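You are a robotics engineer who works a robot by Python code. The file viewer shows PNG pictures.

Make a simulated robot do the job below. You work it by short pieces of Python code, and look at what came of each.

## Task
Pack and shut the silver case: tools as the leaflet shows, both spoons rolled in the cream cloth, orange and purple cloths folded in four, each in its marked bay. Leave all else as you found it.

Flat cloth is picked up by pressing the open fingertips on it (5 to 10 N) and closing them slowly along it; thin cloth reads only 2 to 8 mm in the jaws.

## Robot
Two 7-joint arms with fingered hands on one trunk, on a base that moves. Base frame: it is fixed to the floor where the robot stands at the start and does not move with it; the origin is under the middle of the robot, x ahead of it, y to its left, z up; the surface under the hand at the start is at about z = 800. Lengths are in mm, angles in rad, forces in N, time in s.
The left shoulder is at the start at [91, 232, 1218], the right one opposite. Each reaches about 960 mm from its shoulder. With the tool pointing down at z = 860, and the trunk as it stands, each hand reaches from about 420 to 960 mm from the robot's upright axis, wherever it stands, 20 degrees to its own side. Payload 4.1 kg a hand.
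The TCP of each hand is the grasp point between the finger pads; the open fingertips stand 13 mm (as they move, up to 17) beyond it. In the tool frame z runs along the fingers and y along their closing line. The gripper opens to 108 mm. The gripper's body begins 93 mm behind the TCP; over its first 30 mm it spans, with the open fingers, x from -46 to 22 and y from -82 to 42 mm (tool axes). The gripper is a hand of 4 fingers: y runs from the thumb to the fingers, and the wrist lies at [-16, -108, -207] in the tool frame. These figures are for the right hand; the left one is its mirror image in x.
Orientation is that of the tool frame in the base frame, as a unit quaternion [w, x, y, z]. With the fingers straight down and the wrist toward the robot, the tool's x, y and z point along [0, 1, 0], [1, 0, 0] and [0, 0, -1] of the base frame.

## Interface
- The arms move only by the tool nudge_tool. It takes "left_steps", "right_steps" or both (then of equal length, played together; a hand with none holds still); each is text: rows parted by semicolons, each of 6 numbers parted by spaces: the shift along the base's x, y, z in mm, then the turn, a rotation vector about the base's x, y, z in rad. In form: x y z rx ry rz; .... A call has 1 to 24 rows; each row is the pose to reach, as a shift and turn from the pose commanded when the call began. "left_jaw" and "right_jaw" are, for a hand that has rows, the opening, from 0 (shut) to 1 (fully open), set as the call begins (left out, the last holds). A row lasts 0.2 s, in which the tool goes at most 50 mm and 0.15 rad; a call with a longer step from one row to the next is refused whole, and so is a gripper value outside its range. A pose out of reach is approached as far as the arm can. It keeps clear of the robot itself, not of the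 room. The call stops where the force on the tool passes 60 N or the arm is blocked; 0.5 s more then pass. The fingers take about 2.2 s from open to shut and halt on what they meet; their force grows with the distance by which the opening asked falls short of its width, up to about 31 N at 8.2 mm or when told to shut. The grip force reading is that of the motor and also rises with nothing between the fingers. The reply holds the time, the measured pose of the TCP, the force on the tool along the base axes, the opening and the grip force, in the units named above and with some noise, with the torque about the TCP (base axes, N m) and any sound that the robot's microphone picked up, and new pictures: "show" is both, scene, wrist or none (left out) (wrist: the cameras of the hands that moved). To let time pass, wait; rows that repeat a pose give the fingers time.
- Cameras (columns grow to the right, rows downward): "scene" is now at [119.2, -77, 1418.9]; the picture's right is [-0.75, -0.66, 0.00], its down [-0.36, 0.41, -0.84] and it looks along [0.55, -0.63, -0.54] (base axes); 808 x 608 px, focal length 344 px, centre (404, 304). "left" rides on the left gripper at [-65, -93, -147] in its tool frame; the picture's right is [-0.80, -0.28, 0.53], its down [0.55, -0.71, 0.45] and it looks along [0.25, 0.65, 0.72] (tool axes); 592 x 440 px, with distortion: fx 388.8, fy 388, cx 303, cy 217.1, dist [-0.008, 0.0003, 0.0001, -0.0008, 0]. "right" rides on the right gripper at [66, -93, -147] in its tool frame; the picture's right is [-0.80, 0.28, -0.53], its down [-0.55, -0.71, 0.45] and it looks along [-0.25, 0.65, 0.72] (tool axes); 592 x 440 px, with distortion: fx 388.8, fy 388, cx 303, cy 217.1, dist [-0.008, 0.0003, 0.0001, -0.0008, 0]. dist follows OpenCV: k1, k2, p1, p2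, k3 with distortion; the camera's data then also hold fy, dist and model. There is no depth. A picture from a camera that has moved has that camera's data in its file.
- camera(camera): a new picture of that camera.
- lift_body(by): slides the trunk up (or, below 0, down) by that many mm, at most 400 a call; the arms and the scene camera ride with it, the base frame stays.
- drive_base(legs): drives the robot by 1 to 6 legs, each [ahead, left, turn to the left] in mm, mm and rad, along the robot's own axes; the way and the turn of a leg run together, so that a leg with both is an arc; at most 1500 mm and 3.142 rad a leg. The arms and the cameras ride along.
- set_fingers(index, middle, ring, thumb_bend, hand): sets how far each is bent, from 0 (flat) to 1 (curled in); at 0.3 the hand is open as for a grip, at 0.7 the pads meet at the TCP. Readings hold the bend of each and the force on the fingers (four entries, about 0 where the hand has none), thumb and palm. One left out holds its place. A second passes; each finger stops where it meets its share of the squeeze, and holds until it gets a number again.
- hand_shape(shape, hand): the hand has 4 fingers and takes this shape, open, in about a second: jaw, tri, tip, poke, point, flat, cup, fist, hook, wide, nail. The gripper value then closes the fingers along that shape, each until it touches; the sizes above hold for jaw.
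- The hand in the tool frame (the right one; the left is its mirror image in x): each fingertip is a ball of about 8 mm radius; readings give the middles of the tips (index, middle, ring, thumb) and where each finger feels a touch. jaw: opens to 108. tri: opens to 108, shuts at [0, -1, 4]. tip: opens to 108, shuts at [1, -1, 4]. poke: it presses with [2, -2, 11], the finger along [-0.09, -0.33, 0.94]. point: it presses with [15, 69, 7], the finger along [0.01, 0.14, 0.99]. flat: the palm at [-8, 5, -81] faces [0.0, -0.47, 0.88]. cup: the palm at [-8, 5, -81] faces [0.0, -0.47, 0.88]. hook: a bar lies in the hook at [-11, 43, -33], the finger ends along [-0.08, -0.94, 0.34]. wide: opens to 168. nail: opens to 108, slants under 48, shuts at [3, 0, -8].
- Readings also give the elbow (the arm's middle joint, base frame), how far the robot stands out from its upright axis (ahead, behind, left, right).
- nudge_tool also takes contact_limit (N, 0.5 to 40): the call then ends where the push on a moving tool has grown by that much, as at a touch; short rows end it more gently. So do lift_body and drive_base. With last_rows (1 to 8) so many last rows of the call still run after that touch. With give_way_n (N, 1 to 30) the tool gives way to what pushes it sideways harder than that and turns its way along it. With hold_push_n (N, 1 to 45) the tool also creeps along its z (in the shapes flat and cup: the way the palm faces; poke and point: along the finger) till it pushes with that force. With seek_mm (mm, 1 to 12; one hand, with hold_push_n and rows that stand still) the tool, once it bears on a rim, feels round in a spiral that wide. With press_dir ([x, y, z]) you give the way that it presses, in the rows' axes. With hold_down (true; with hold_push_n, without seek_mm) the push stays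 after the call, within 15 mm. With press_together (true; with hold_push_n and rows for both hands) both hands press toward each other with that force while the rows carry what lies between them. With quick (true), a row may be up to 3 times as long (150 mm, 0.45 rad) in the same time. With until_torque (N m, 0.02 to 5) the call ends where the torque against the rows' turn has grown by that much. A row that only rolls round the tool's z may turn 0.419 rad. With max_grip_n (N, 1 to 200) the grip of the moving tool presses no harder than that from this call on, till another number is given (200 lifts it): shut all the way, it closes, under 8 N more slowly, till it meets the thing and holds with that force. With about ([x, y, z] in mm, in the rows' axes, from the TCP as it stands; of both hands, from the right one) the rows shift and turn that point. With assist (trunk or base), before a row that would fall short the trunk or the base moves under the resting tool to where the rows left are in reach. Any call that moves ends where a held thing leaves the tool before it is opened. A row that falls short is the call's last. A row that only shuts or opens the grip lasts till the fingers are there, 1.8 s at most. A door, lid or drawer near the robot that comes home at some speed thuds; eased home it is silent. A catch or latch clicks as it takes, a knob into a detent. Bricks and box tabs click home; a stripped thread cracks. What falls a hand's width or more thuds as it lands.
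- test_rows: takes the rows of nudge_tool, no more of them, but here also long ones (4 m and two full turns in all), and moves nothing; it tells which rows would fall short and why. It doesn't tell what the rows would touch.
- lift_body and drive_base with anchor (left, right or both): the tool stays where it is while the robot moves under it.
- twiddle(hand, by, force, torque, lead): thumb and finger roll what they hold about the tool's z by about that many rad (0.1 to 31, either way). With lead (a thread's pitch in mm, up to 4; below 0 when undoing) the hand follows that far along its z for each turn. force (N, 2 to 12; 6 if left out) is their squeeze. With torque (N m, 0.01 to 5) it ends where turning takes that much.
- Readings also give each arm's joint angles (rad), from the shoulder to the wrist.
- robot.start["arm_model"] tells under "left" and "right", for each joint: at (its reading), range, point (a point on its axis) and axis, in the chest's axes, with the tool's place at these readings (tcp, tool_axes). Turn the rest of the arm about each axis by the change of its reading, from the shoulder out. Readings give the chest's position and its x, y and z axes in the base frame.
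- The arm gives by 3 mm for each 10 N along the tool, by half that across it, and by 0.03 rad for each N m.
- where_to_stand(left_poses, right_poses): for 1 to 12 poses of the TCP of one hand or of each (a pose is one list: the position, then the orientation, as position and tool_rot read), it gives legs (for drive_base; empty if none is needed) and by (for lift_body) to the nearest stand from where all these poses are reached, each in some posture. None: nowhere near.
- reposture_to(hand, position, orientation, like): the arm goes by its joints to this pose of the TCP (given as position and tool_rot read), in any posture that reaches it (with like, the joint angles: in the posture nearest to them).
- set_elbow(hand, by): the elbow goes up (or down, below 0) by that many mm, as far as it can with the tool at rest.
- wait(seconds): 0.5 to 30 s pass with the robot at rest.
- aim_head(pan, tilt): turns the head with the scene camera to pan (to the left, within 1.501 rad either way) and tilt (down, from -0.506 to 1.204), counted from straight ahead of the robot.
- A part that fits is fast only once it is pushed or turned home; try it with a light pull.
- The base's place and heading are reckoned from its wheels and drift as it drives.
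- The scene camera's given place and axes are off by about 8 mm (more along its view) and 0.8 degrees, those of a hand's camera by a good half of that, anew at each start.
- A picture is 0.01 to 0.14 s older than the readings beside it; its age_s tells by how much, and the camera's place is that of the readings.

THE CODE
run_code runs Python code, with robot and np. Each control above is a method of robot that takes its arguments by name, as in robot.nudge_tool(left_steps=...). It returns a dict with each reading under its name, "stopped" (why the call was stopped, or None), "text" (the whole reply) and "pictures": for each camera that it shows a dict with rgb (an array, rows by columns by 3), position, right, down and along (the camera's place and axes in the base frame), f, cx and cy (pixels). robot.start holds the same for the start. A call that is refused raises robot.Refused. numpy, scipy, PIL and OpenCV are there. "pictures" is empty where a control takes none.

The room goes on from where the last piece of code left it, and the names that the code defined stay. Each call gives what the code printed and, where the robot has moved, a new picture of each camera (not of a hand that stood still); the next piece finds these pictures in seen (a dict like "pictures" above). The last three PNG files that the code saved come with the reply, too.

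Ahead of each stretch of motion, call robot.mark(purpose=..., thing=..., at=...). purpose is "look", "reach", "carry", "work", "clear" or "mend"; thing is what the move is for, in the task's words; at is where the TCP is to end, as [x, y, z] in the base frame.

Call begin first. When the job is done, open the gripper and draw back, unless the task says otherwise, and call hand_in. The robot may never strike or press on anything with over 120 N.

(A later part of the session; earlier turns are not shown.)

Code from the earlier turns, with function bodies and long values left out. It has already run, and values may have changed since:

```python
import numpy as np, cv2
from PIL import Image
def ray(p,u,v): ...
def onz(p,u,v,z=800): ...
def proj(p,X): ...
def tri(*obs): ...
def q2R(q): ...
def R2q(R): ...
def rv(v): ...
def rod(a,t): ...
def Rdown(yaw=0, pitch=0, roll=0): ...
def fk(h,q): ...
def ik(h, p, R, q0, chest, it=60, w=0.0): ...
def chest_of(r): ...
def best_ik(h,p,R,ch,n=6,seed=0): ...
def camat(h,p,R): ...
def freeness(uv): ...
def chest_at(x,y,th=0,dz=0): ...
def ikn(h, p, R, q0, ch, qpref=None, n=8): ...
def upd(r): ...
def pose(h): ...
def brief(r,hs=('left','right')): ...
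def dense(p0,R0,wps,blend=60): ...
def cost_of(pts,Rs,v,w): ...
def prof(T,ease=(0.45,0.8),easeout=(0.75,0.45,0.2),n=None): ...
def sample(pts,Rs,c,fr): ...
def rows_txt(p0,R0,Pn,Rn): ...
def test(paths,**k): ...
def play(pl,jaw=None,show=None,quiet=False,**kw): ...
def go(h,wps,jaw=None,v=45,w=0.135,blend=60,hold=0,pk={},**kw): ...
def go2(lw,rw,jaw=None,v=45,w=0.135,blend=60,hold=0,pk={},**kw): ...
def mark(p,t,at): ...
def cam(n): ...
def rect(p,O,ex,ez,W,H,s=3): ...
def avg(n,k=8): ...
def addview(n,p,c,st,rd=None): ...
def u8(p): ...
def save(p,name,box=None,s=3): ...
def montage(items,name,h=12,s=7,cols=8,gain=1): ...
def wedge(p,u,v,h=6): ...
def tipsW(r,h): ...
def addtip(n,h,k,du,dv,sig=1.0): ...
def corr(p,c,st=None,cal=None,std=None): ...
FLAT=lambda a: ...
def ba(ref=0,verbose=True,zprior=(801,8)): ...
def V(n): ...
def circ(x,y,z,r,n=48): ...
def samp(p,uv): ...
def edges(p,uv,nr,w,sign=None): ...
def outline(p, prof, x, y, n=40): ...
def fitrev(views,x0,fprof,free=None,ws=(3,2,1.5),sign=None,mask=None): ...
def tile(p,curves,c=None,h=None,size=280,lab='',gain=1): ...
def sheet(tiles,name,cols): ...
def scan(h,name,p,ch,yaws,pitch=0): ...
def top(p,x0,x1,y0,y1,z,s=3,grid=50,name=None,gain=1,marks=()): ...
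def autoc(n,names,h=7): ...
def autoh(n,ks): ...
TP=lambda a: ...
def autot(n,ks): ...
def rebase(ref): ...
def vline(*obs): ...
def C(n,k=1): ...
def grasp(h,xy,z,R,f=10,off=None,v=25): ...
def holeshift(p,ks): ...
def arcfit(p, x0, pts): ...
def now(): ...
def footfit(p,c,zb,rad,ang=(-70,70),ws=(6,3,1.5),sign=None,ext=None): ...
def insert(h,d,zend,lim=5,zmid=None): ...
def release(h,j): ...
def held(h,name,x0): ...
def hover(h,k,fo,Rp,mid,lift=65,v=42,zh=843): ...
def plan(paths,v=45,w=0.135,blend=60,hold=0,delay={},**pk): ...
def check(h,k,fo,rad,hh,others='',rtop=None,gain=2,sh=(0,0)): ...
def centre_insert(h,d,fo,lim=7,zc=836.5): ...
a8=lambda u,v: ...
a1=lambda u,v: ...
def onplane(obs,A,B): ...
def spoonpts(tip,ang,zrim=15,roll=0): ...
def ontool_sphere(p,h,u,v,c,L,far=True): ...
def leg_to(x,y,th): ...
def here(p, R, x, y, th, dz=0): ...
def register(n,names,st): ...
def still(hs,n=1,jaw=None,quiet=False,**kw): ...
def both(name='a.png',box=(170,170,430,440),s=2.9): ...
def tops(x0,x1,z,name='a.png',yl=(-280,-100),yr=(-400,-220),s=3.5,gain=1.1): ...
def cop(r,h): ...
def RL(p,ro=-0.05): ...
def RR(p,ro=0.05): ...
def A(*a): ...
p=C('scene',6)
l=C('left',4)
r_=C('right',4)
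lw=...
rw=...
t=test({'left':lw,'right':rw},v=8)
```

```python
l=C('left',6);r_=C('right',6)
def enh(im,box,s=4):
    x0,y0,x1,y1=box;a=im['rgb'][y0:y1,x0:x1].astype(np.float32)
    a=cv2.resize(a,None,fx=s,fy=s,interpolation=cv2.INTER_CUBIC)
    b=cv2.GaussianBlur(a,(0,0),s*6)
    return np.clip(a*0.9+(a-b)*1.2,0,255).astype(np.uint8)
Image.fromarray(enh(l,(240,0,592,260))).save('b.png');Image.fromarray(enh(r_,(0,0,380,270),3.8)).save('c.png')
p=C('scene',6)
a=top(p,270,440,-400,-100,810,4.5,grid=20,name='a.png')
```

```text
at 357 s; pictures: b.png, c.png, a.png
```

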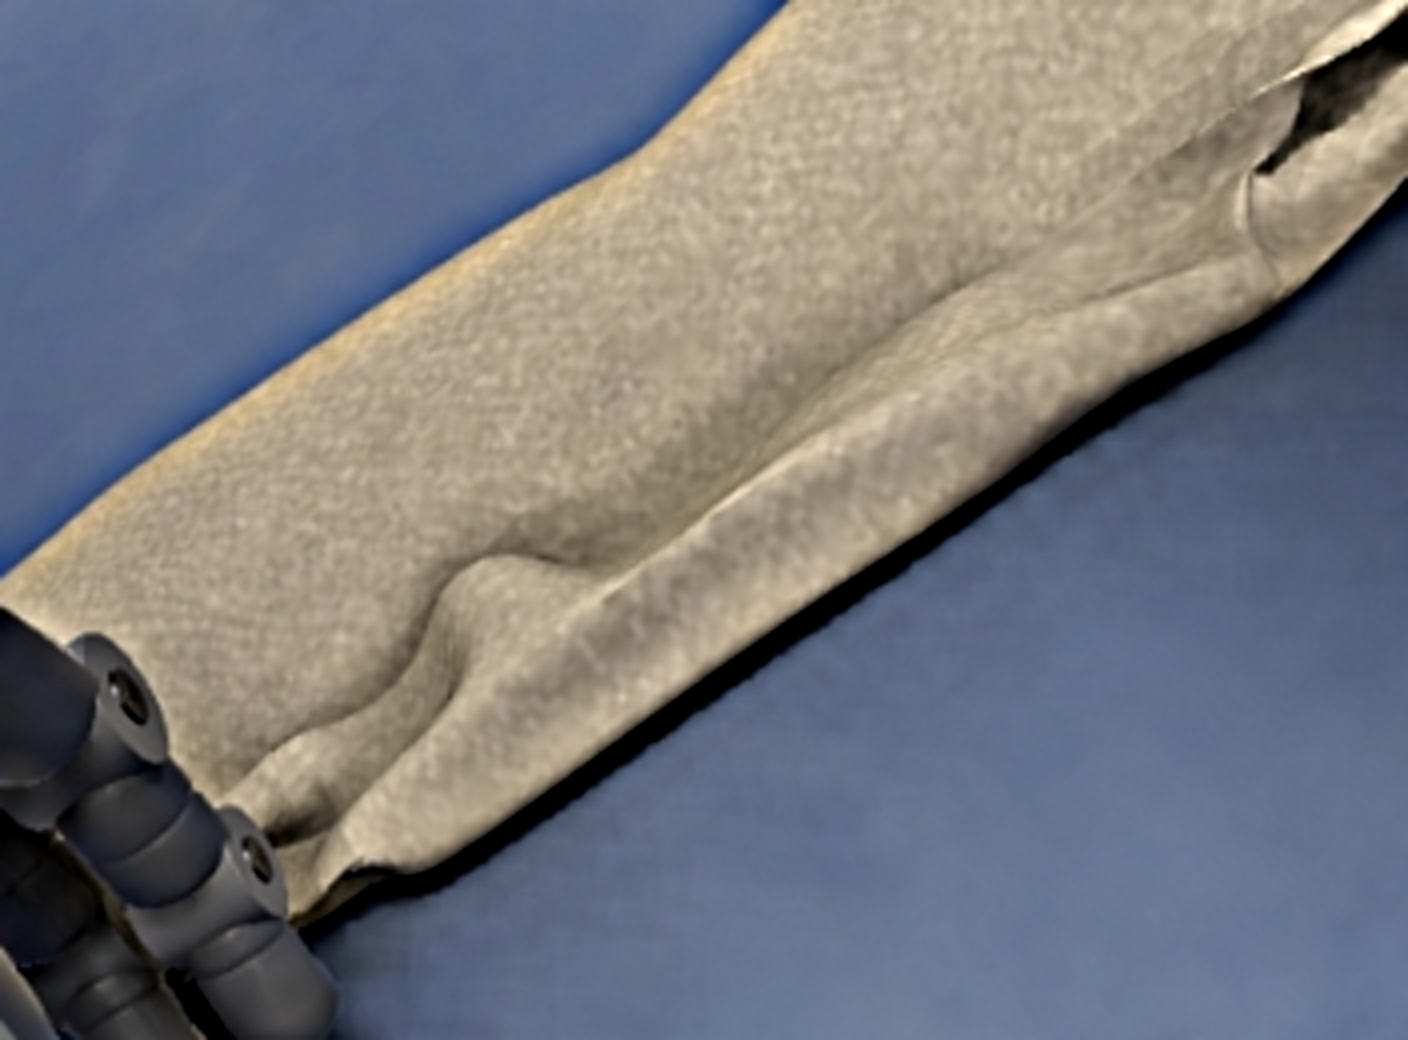

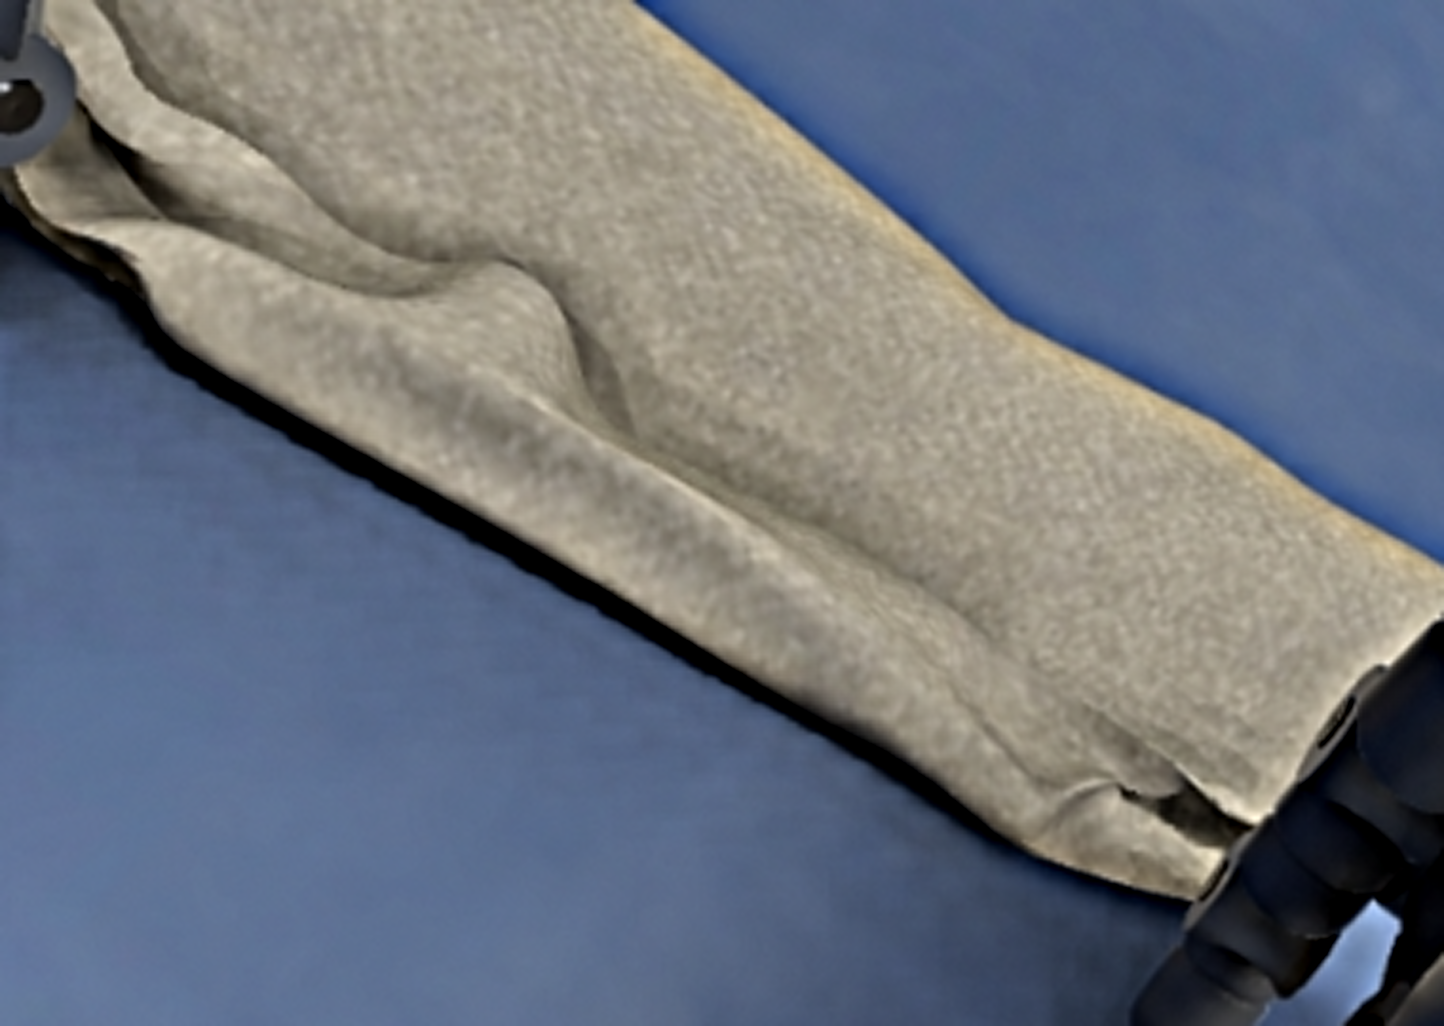

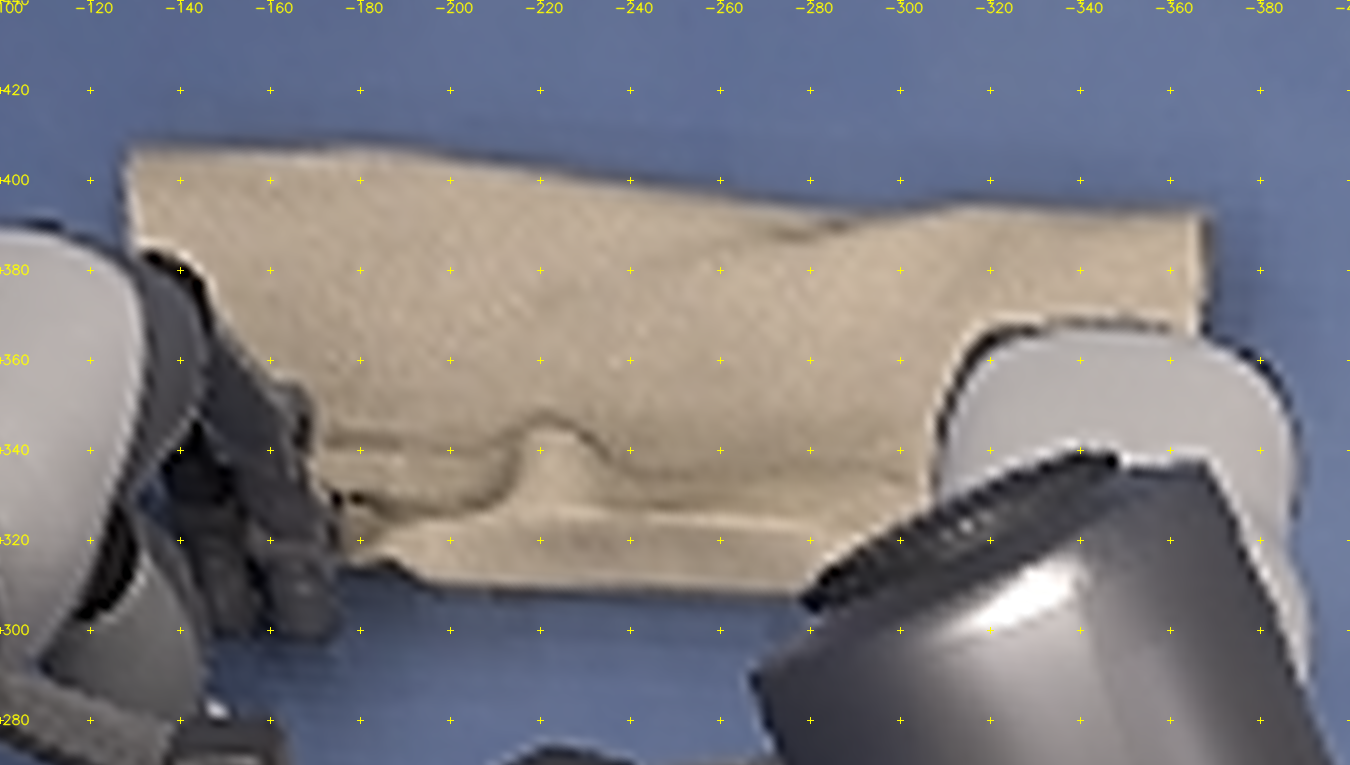

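```python
lw=[(A(285,-150,870),RL(0,0),25),(A(350,-10,930),Rdown(0.1,0,0))]
Rg=Rdown(-0.06,0,0.0)
rw=[(A(275,-335,868),RR(0,0.02),25),(A(372,-247,872),Rg,15),(A(372,-247,850),Rg)]
t=test({'left':lw,'right':rw},delay={'right':2})
if 'every row' in t['text']:
    mark('reach','spoon roll',(372,-247,816))
    r=go2([(A(283,-155,850),RL(-0.05,0))],[(A(268,-339,852),RR(-0.05,0.02))],quiet=True)
    r=upd(robot.hand_shape(shape='tri',hand='right'))
    r=go2(lw[1:],[(A(330,-290,880),Rg,30),(A(372,-247,872),Rg,15),(A(372,-247,850),Rg)],jaw=(0.25,0.58),pk=dict(delay={'right':1}))
    print(r['right_fingertips'])
    top(C('right',3),280,440,-380,-110,812,4.5,grid=20,name='a.png',gain=1.1)
    top(C('scene',4),270,440,-400,-100,812,4.5,grid=20,name='b.png')
```

```text
9 rows; every row is in reach
t 360.5 stopped None {}
  left [350.2, -11.5, 931.4] [0.001, 0.671, 0.741, -0.001] F [0.4, 0.0, 0.0] gap 28.1 grip 0.1 ff [0.0, 0.0, 0.0, 0.1, 0.1, 0.0] 
     q [0.372, 1.587, -1.161, 2.267, 0.182, -0.84, 1.665] elb [30.1, 204.1, 1301.6]
  right [371.8, -247.5, 849.5] [0.0, 0.727, 0.687, 0.001] F [0.0, 0.4, 0.7] gap 61.8 grip 0.1 ff [0.0, 0.1, 0.1, 0.0, 0.0, 0.1] 
     q [1.072, 0.037, -1.649, 1.545, 0.384, -1.515, 1.916] elb [240.9, -595.6, 1117.4]
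  >> left joints allow a turn about the tool's z of: [0.873, -1.745]
  >> right joints allow a turn about the tool's z of: [0.873, -2.793]
[[8.4, 39.1, 3.9], [-9.1, 39.0, 3.7], [-26.7, -7.8, -58.8], [-4.0, -39.3, 2.9]]
at 361 s; pictures: scene, right, left, a.png, b.png
```

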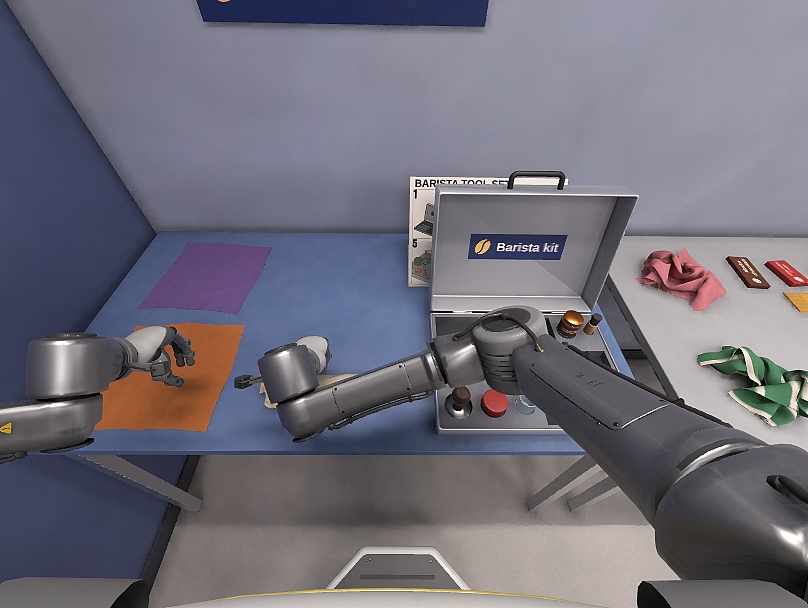

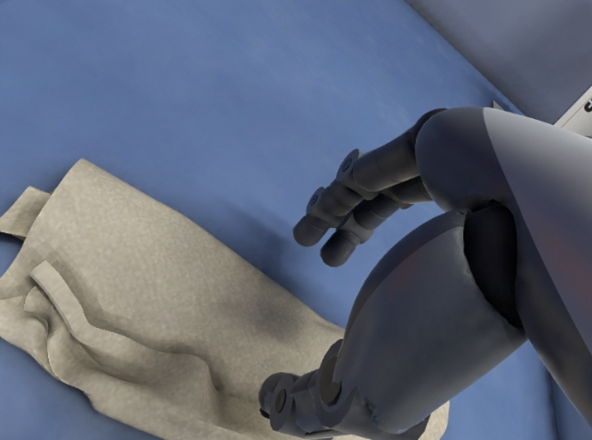

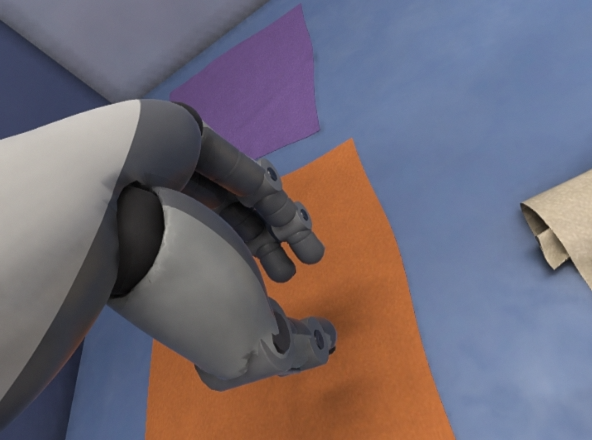

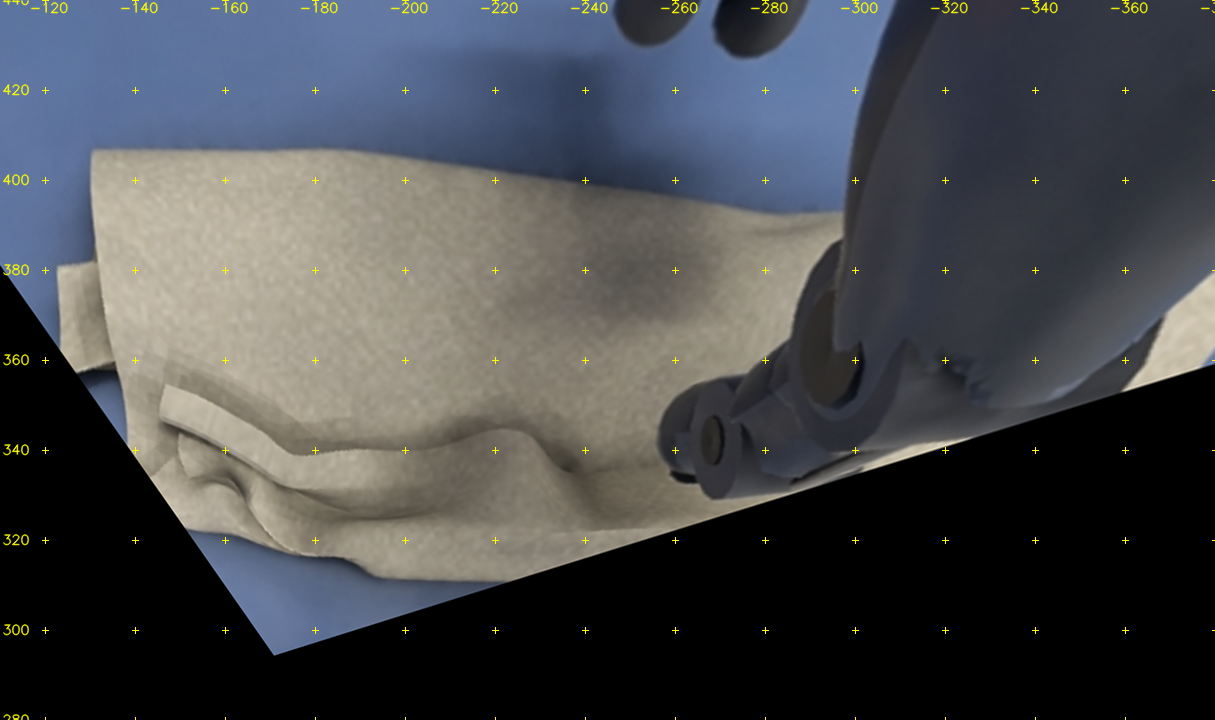

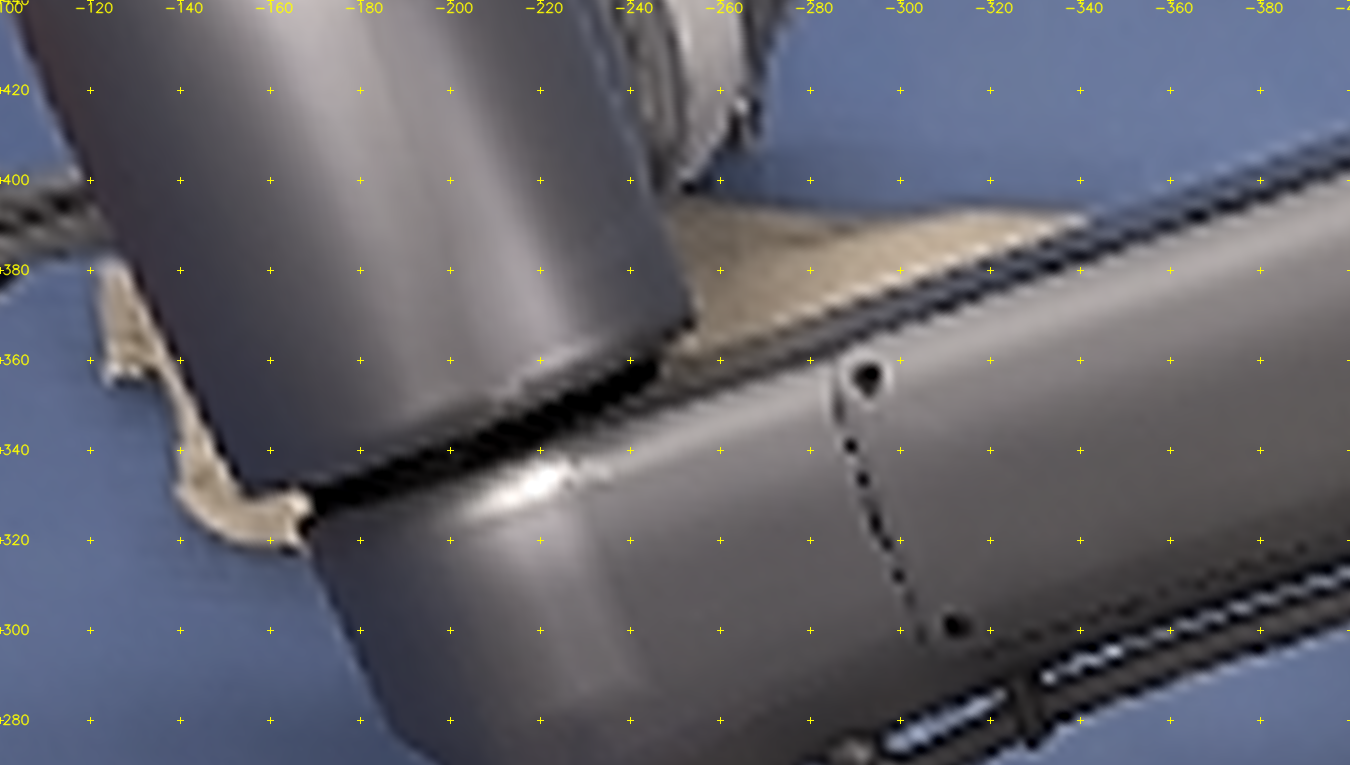

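```python
Rs=Rdown(-0.06,-0.25,0.02)
w=[(A(338,-236,846),Rs,8),(A(332,-236,834),Rs,4),(A(322,-235.5,826),Rs,3),(A(315,-235,822),Rs,3),(A(285,-233,821.8),Rs)]
t=test({'right':w+[(A(250,-231,821.5),Rs)]},v=10)
if 'every row' in t['text']:
    mark('mend','cream cloth: turn out the doubled end',(250,-231,822))
    r=go('right',w[:1],jaw=0.3,v=15,hold=1,quiet=True)
    r=go('right',w[1:],v=8)
    print(r['right_fingertips'])
    top(C('right',3),250,410,-380,-110,808,4.5,grid=20,name='a.png',gain=1.1)
```

```text
16 rows; every row is in reach
t 364.4 stopped None {}
  right [285.7, -231.0, 821.6] [-0.098, 0.721, 0.682, -0.076] F [0.1, -0.8, 0.2] gap 31.9 grip 0.0 ff [0.0, 0.0, 0.0, 0.0, 0.0, 0.1] 
     q [0.988, 0.009, -1.616, 1.618, 0.534, -1.532, 1.915] elb [222.8, -589.8, 1089.9]
  >> right joints allow a turn about the tool's z of: [0.698, -1.571]
[[9.2, 24.2, 4.5], [-9.1, 24.2, 3.6], [-26.7, -7.8, -60.2], [-2.3, -25.5, 3.4]]
at 364 s; pictures: scene, right, a.png
```

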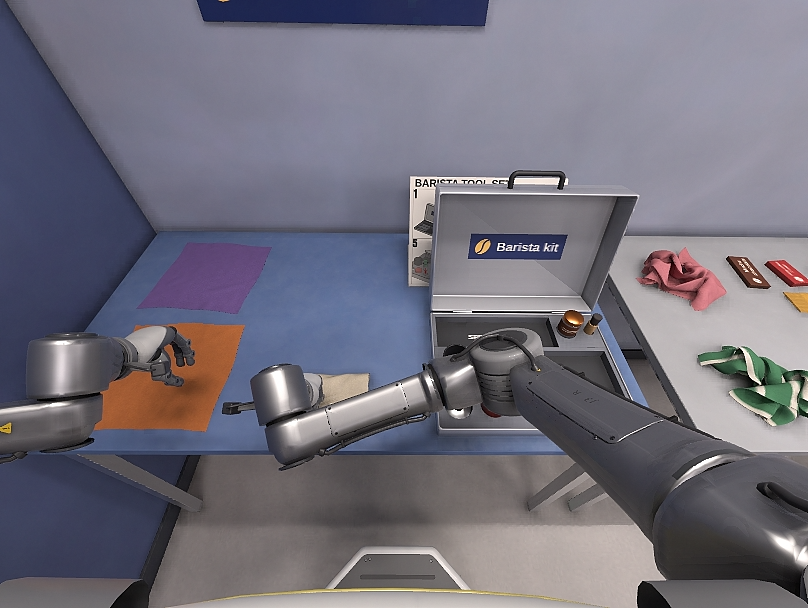

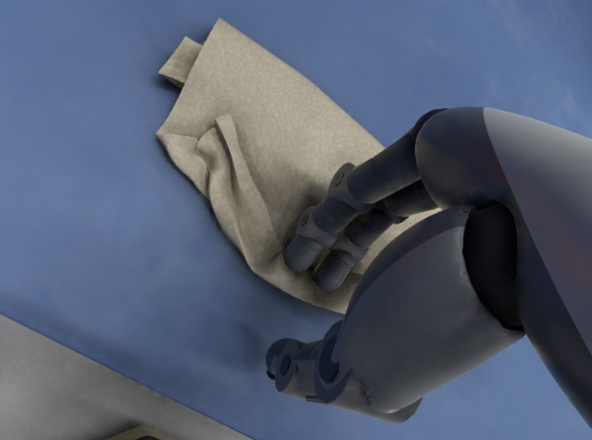

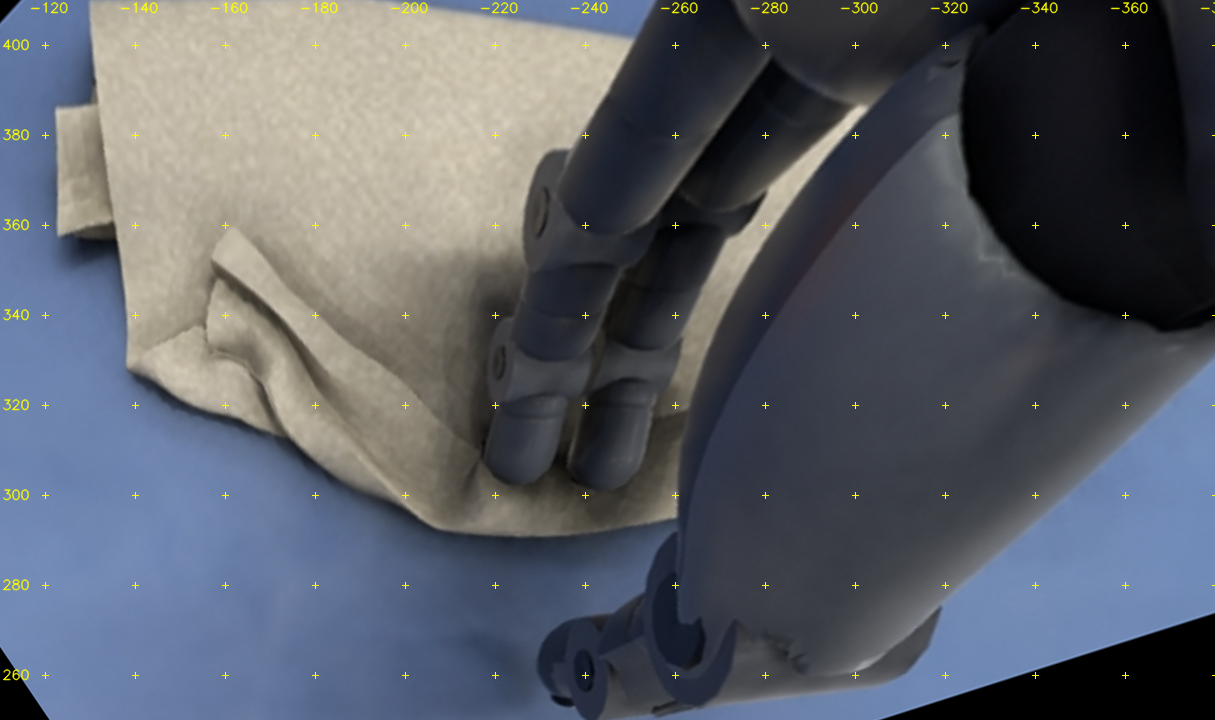

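```python
r=go('right',[(A(247,-230,821.3),Rs)],v=8)
top(C('right',3),230,410,-380,-110,808,4.5,grid=20,name='a.png',gain=1.1)
```

```text
t 366.5 stopped None {}
  right [246.9, -230.5, 822.0] [-0.098, 0.721, 0.682, -0.076] F [0.2, 0.1, 0.6] gap 32.2 grip 0.2 ff [0.0, 0.0, 0.1, 0.0, 0.0, 0.0] 
     q [0.953, -0.002, -1.655, 1.695, 0.499, -1.597, 1.981] elb [212.8, -590.9, 1082.0]
  >> right joints allow a turn about the tool's z of: [0.873, -2.967]
at 367 s; pictures: scene, right, a.png
```

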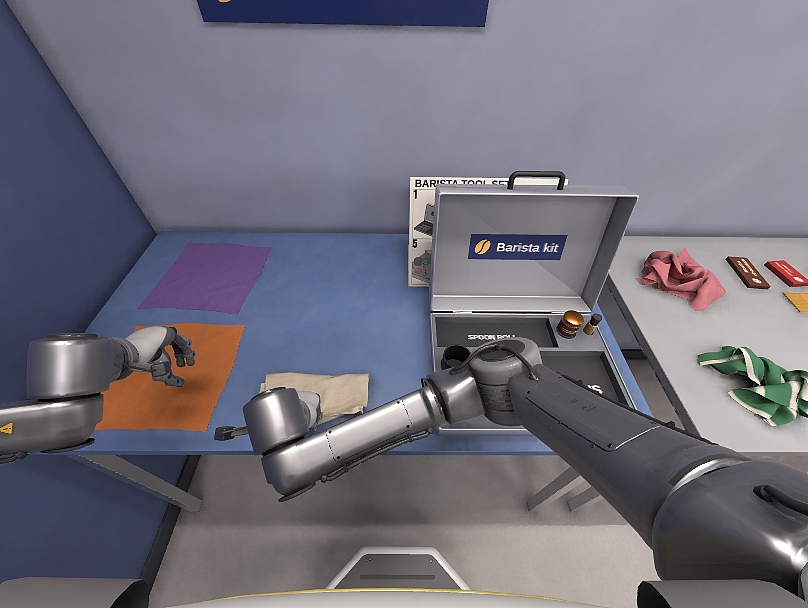

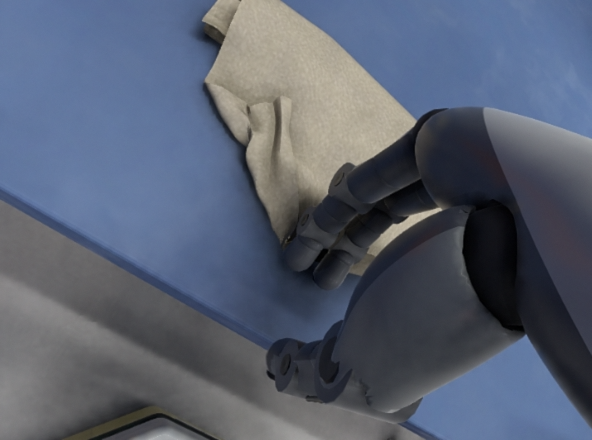

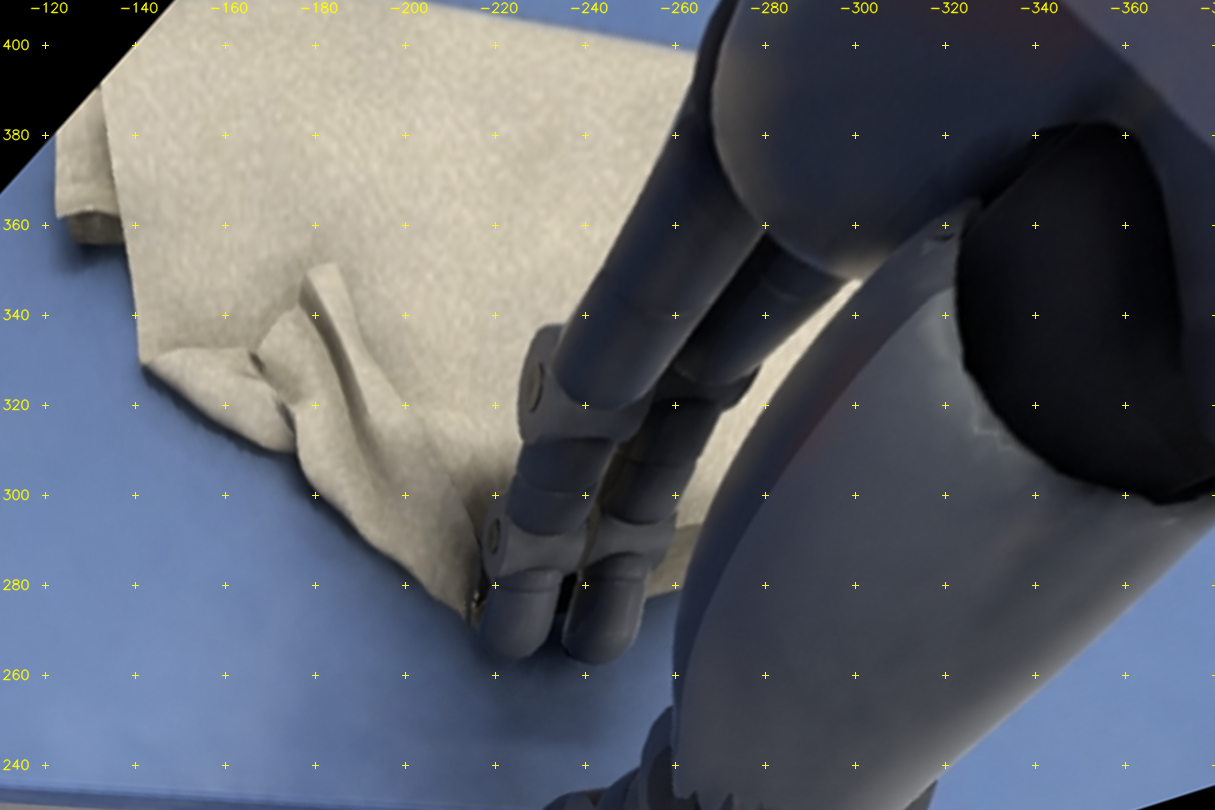

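```python
RsL=Rdown(-0.5,-0.25,0.0);RsR=Rdown(0.35,-0.25,0.0)
dl=np.array([np.cos(-0.5),np.sin(-0.5),0]);dr=np.array([np.cos(0.35),np.sin(0.35),0])
def tcpf(b,d): return np.array(b,float)-22.3*d+[0,0,9.8]
lw=[(A(335,-130,885),RsL,30),(tcpf((358,-184,848),dl),RsL)]
rw=[(A(250,-240,850),Rdown(0,-0.25,0),15),(A(305,-320,868),RsR,20),(tcpf((345,-312,850),dr),RsR)]
t=test({'left':lw,'right':rw},delay={'left':2})
if 'every row' in t['text']:
    mark('mend','cream cloth: turn out the corners',lw[-1][0])
    r=go2(lw,rw,jaw=(0.3,0.3),v=35,pk=dict(delay={'left':2}))
    tops(250,410,808,'a.png',yl=(-280,-110),yr=(-390,-220),s=4.5)
```

```text
11 rows; every row is in reach
t 369.2 stopped None {}
  left [339.6, -172.7, 857.8] [-0.107, 0.854, 0.505, -0.062] F [-0.6, 0.6, 0.0] gap 33.1 grip 0.0 ff [0.1, 0.0, 0.0, 0.0, 0.0, 0.1] 
     q [0.702, 1.208, -1.412, 2.199, 0.541, -0.922, 1.03] elb [144.4, 144.9, 1214.5]
  right [324.3, -318.2, 860.8] [-0.071, 0.57, 0.812, -0.104] F [-0.7, 0.7, -0.7] gap 32.2 grip 0.0 ff [0.0, 0.1, 0.0, 0.0, 0.1, 0.0] 
     q [1.094, 0.295, -1.618, 1.854, 0.613, -1.34, 1.524] elb [260.7, -689.5, 1147.0]
  >> left joints allow a turn about the tool's z of: [3.665, -0.873]
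  >> right joints allow a turn about the tool's z of: [0.873, -1.047]
at 369 s; pictures: scene, right, left, a.png
```

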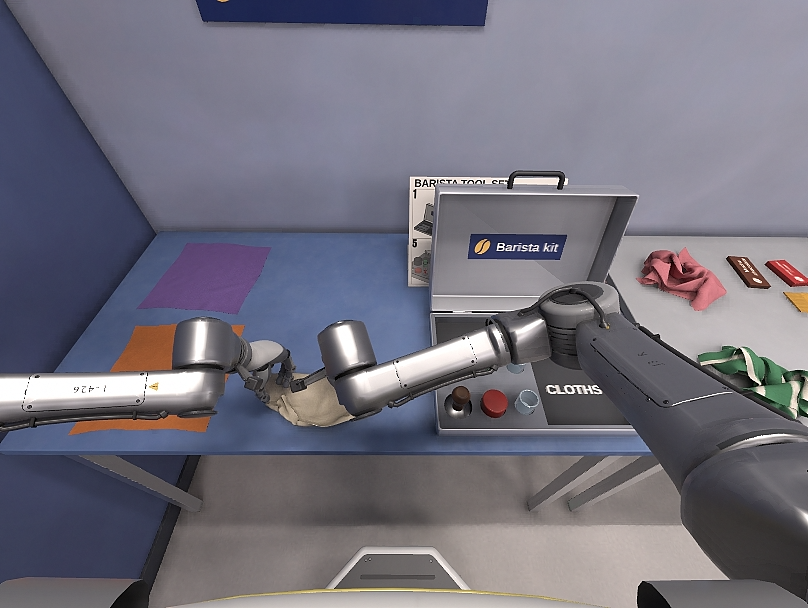

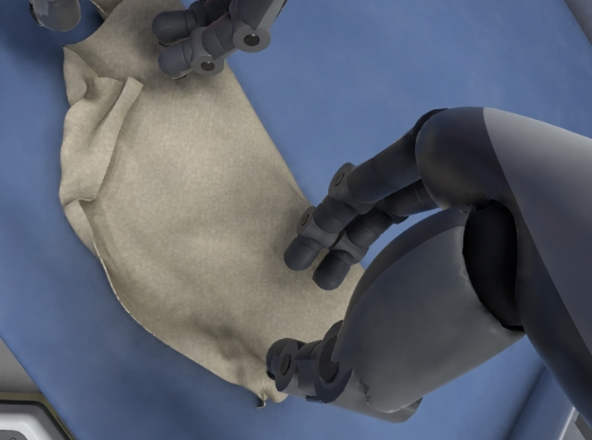

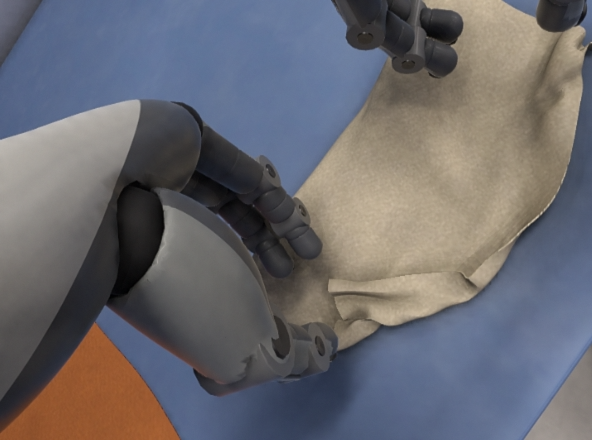

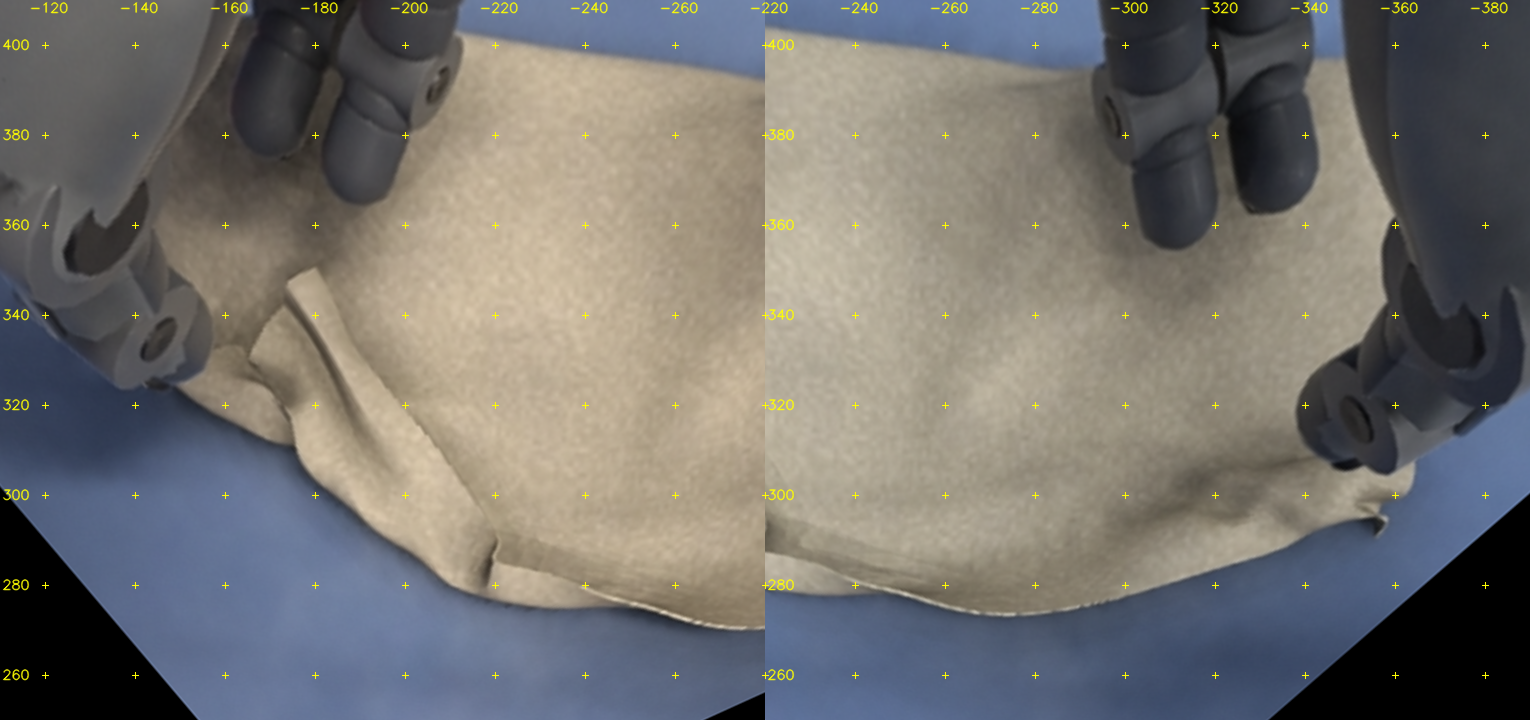

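```python
RsL=Rdown(-0.55,-0.25,-0.02);dl=np.array([np.cos(-0.55),np.sin(-0.55),0])
lw=[(tcpf((354,-204,836),dl),RsL,6),(tcpf((350,-202,824),dl),RsL,3),(tcpf((342,-197,816),dl),RsL,3),(tcpf((333,-191,812.2),dl),RsL,3),(tcpf((264,-147,811.8),dl),RsL)]
t=test({'left':lw},v=10)
if 'every row' in t['text']:
    mark('mend','cream cloth: turn out the left corner',lw[-1][0])
    r=go('left',lw,v=10)
    tops(230,410,806,'a.png',yl=(-280,-100),yr=(-390,-130),s=3.5)
```

```text
17 rows; every row is in reach
t 373.0 stopped None {}
  left [244.0, -135.6, 822.3] [-0.104, 0.866, 0.485, -0.069] F [-0.1, 0.4, 0.0] gap 33.1 grip 0.1 ff [0.0, 0.0, 0.0, 0.0, 0.0, 0.1] 
     q [0.456, 1.316, -1.431, 2.281, 0.276, -0.81, 1.07] elb [73.4, 176.8, 1211.4]
  >> left joints allow a turn about the tool's z of: [0.698, -1.222]
at 373 s; pictures: scene, left, a.png
```

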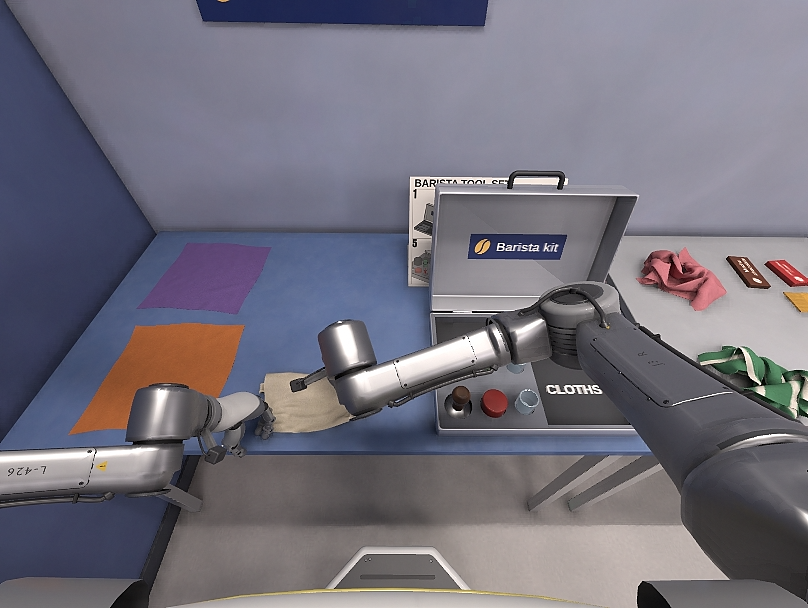

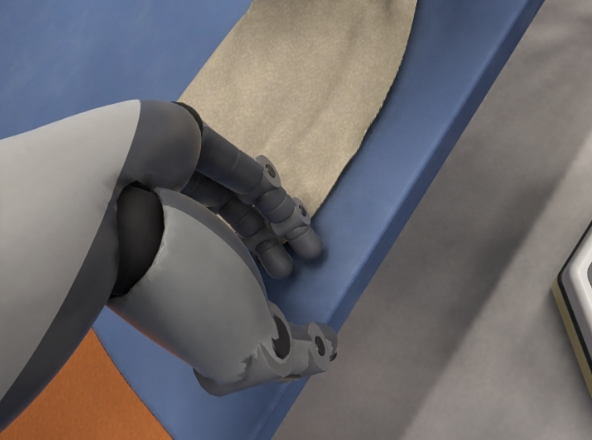

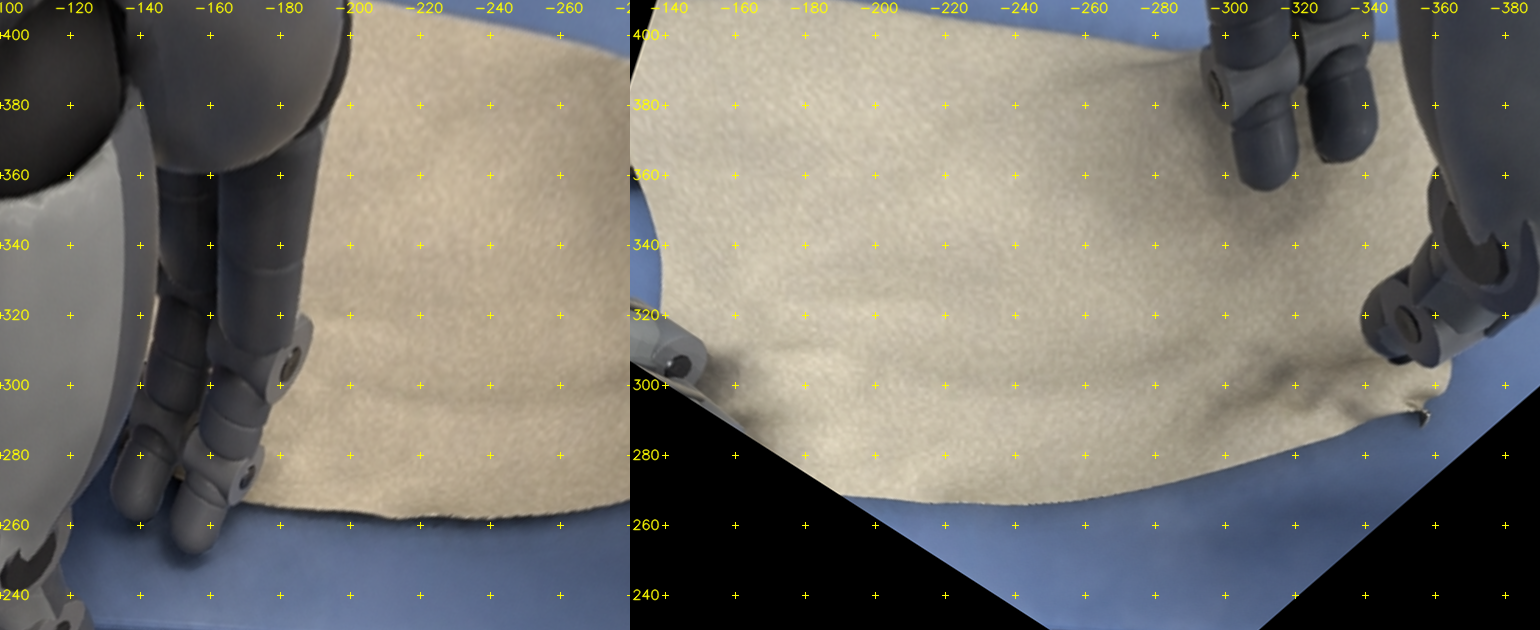

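```python
Rg=Rdown(-0.06,0,0.01)
lw=[(A(250,-128,860),Rdown(-0.45,-0.2,0),25),(A(350,-10,930),Rdown(0.1,0,0))]
rw=[(A(372,-247,868),Rg,15),(A(372,-247,816),Rg)]
t=test({'left':lw,'right':rw},delay={'right':3})
if 'every row' in t['text']:
    mark('reach','spoon roll',(372,-247,816))
    r=go2(lw,rw,jaw=(0.3,0.58),v=35,pk=dict(delay={'right':3}))
    print(r['right_fingertips'])
    top(C('right',3),250,440,-380,-110,810,4,grid=20,name='a.png',gain=1.1)
```

```text
10 rows; every row is in reach
t 375.6 stopped None {}
  left [351.4, -9.2, 928.6] [0.003, 0.67, 0.742, 0.0] F [-1.2, -0.6, 0.6] gap 33.1 grip 0.1 ff [0.0, 0.0, 0.0, 0.0, 0.0, 0.0] 
     q [0.337, 1.576, -1.121, 2.258, 0.187, -0.84, 1.653] elb [25.4, 204.6, 1299.7]
  right [371.2, -248.6, 816.1] [-0.004, 0.728, 0.686, 0.001] F [-0.1, -0.4, 0.2] gap 61.8 grip 0.2 ff [0.1, 0.1, 0.0, 0.0, 0.1, 0.0] 
     q [1.018, 0.017, -1.676, 1.466, 0.339, -1.452, 1.916] elb [230.3, -593.4, 1100.5]
  >> left joints allow a turn about the tool's z of: [0.873, -1.745]
  >> right joints allow a turn about the tool's z of: [0.698, -2.618]
[[8.7, 39.3, 4.3], [-9.3, 39.1, 3.7], [-26.7, -7.8, -60.2], [-3.7, -38.8, 2.9]]
at 376 s; pictures: scene, right, left, a.png
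```

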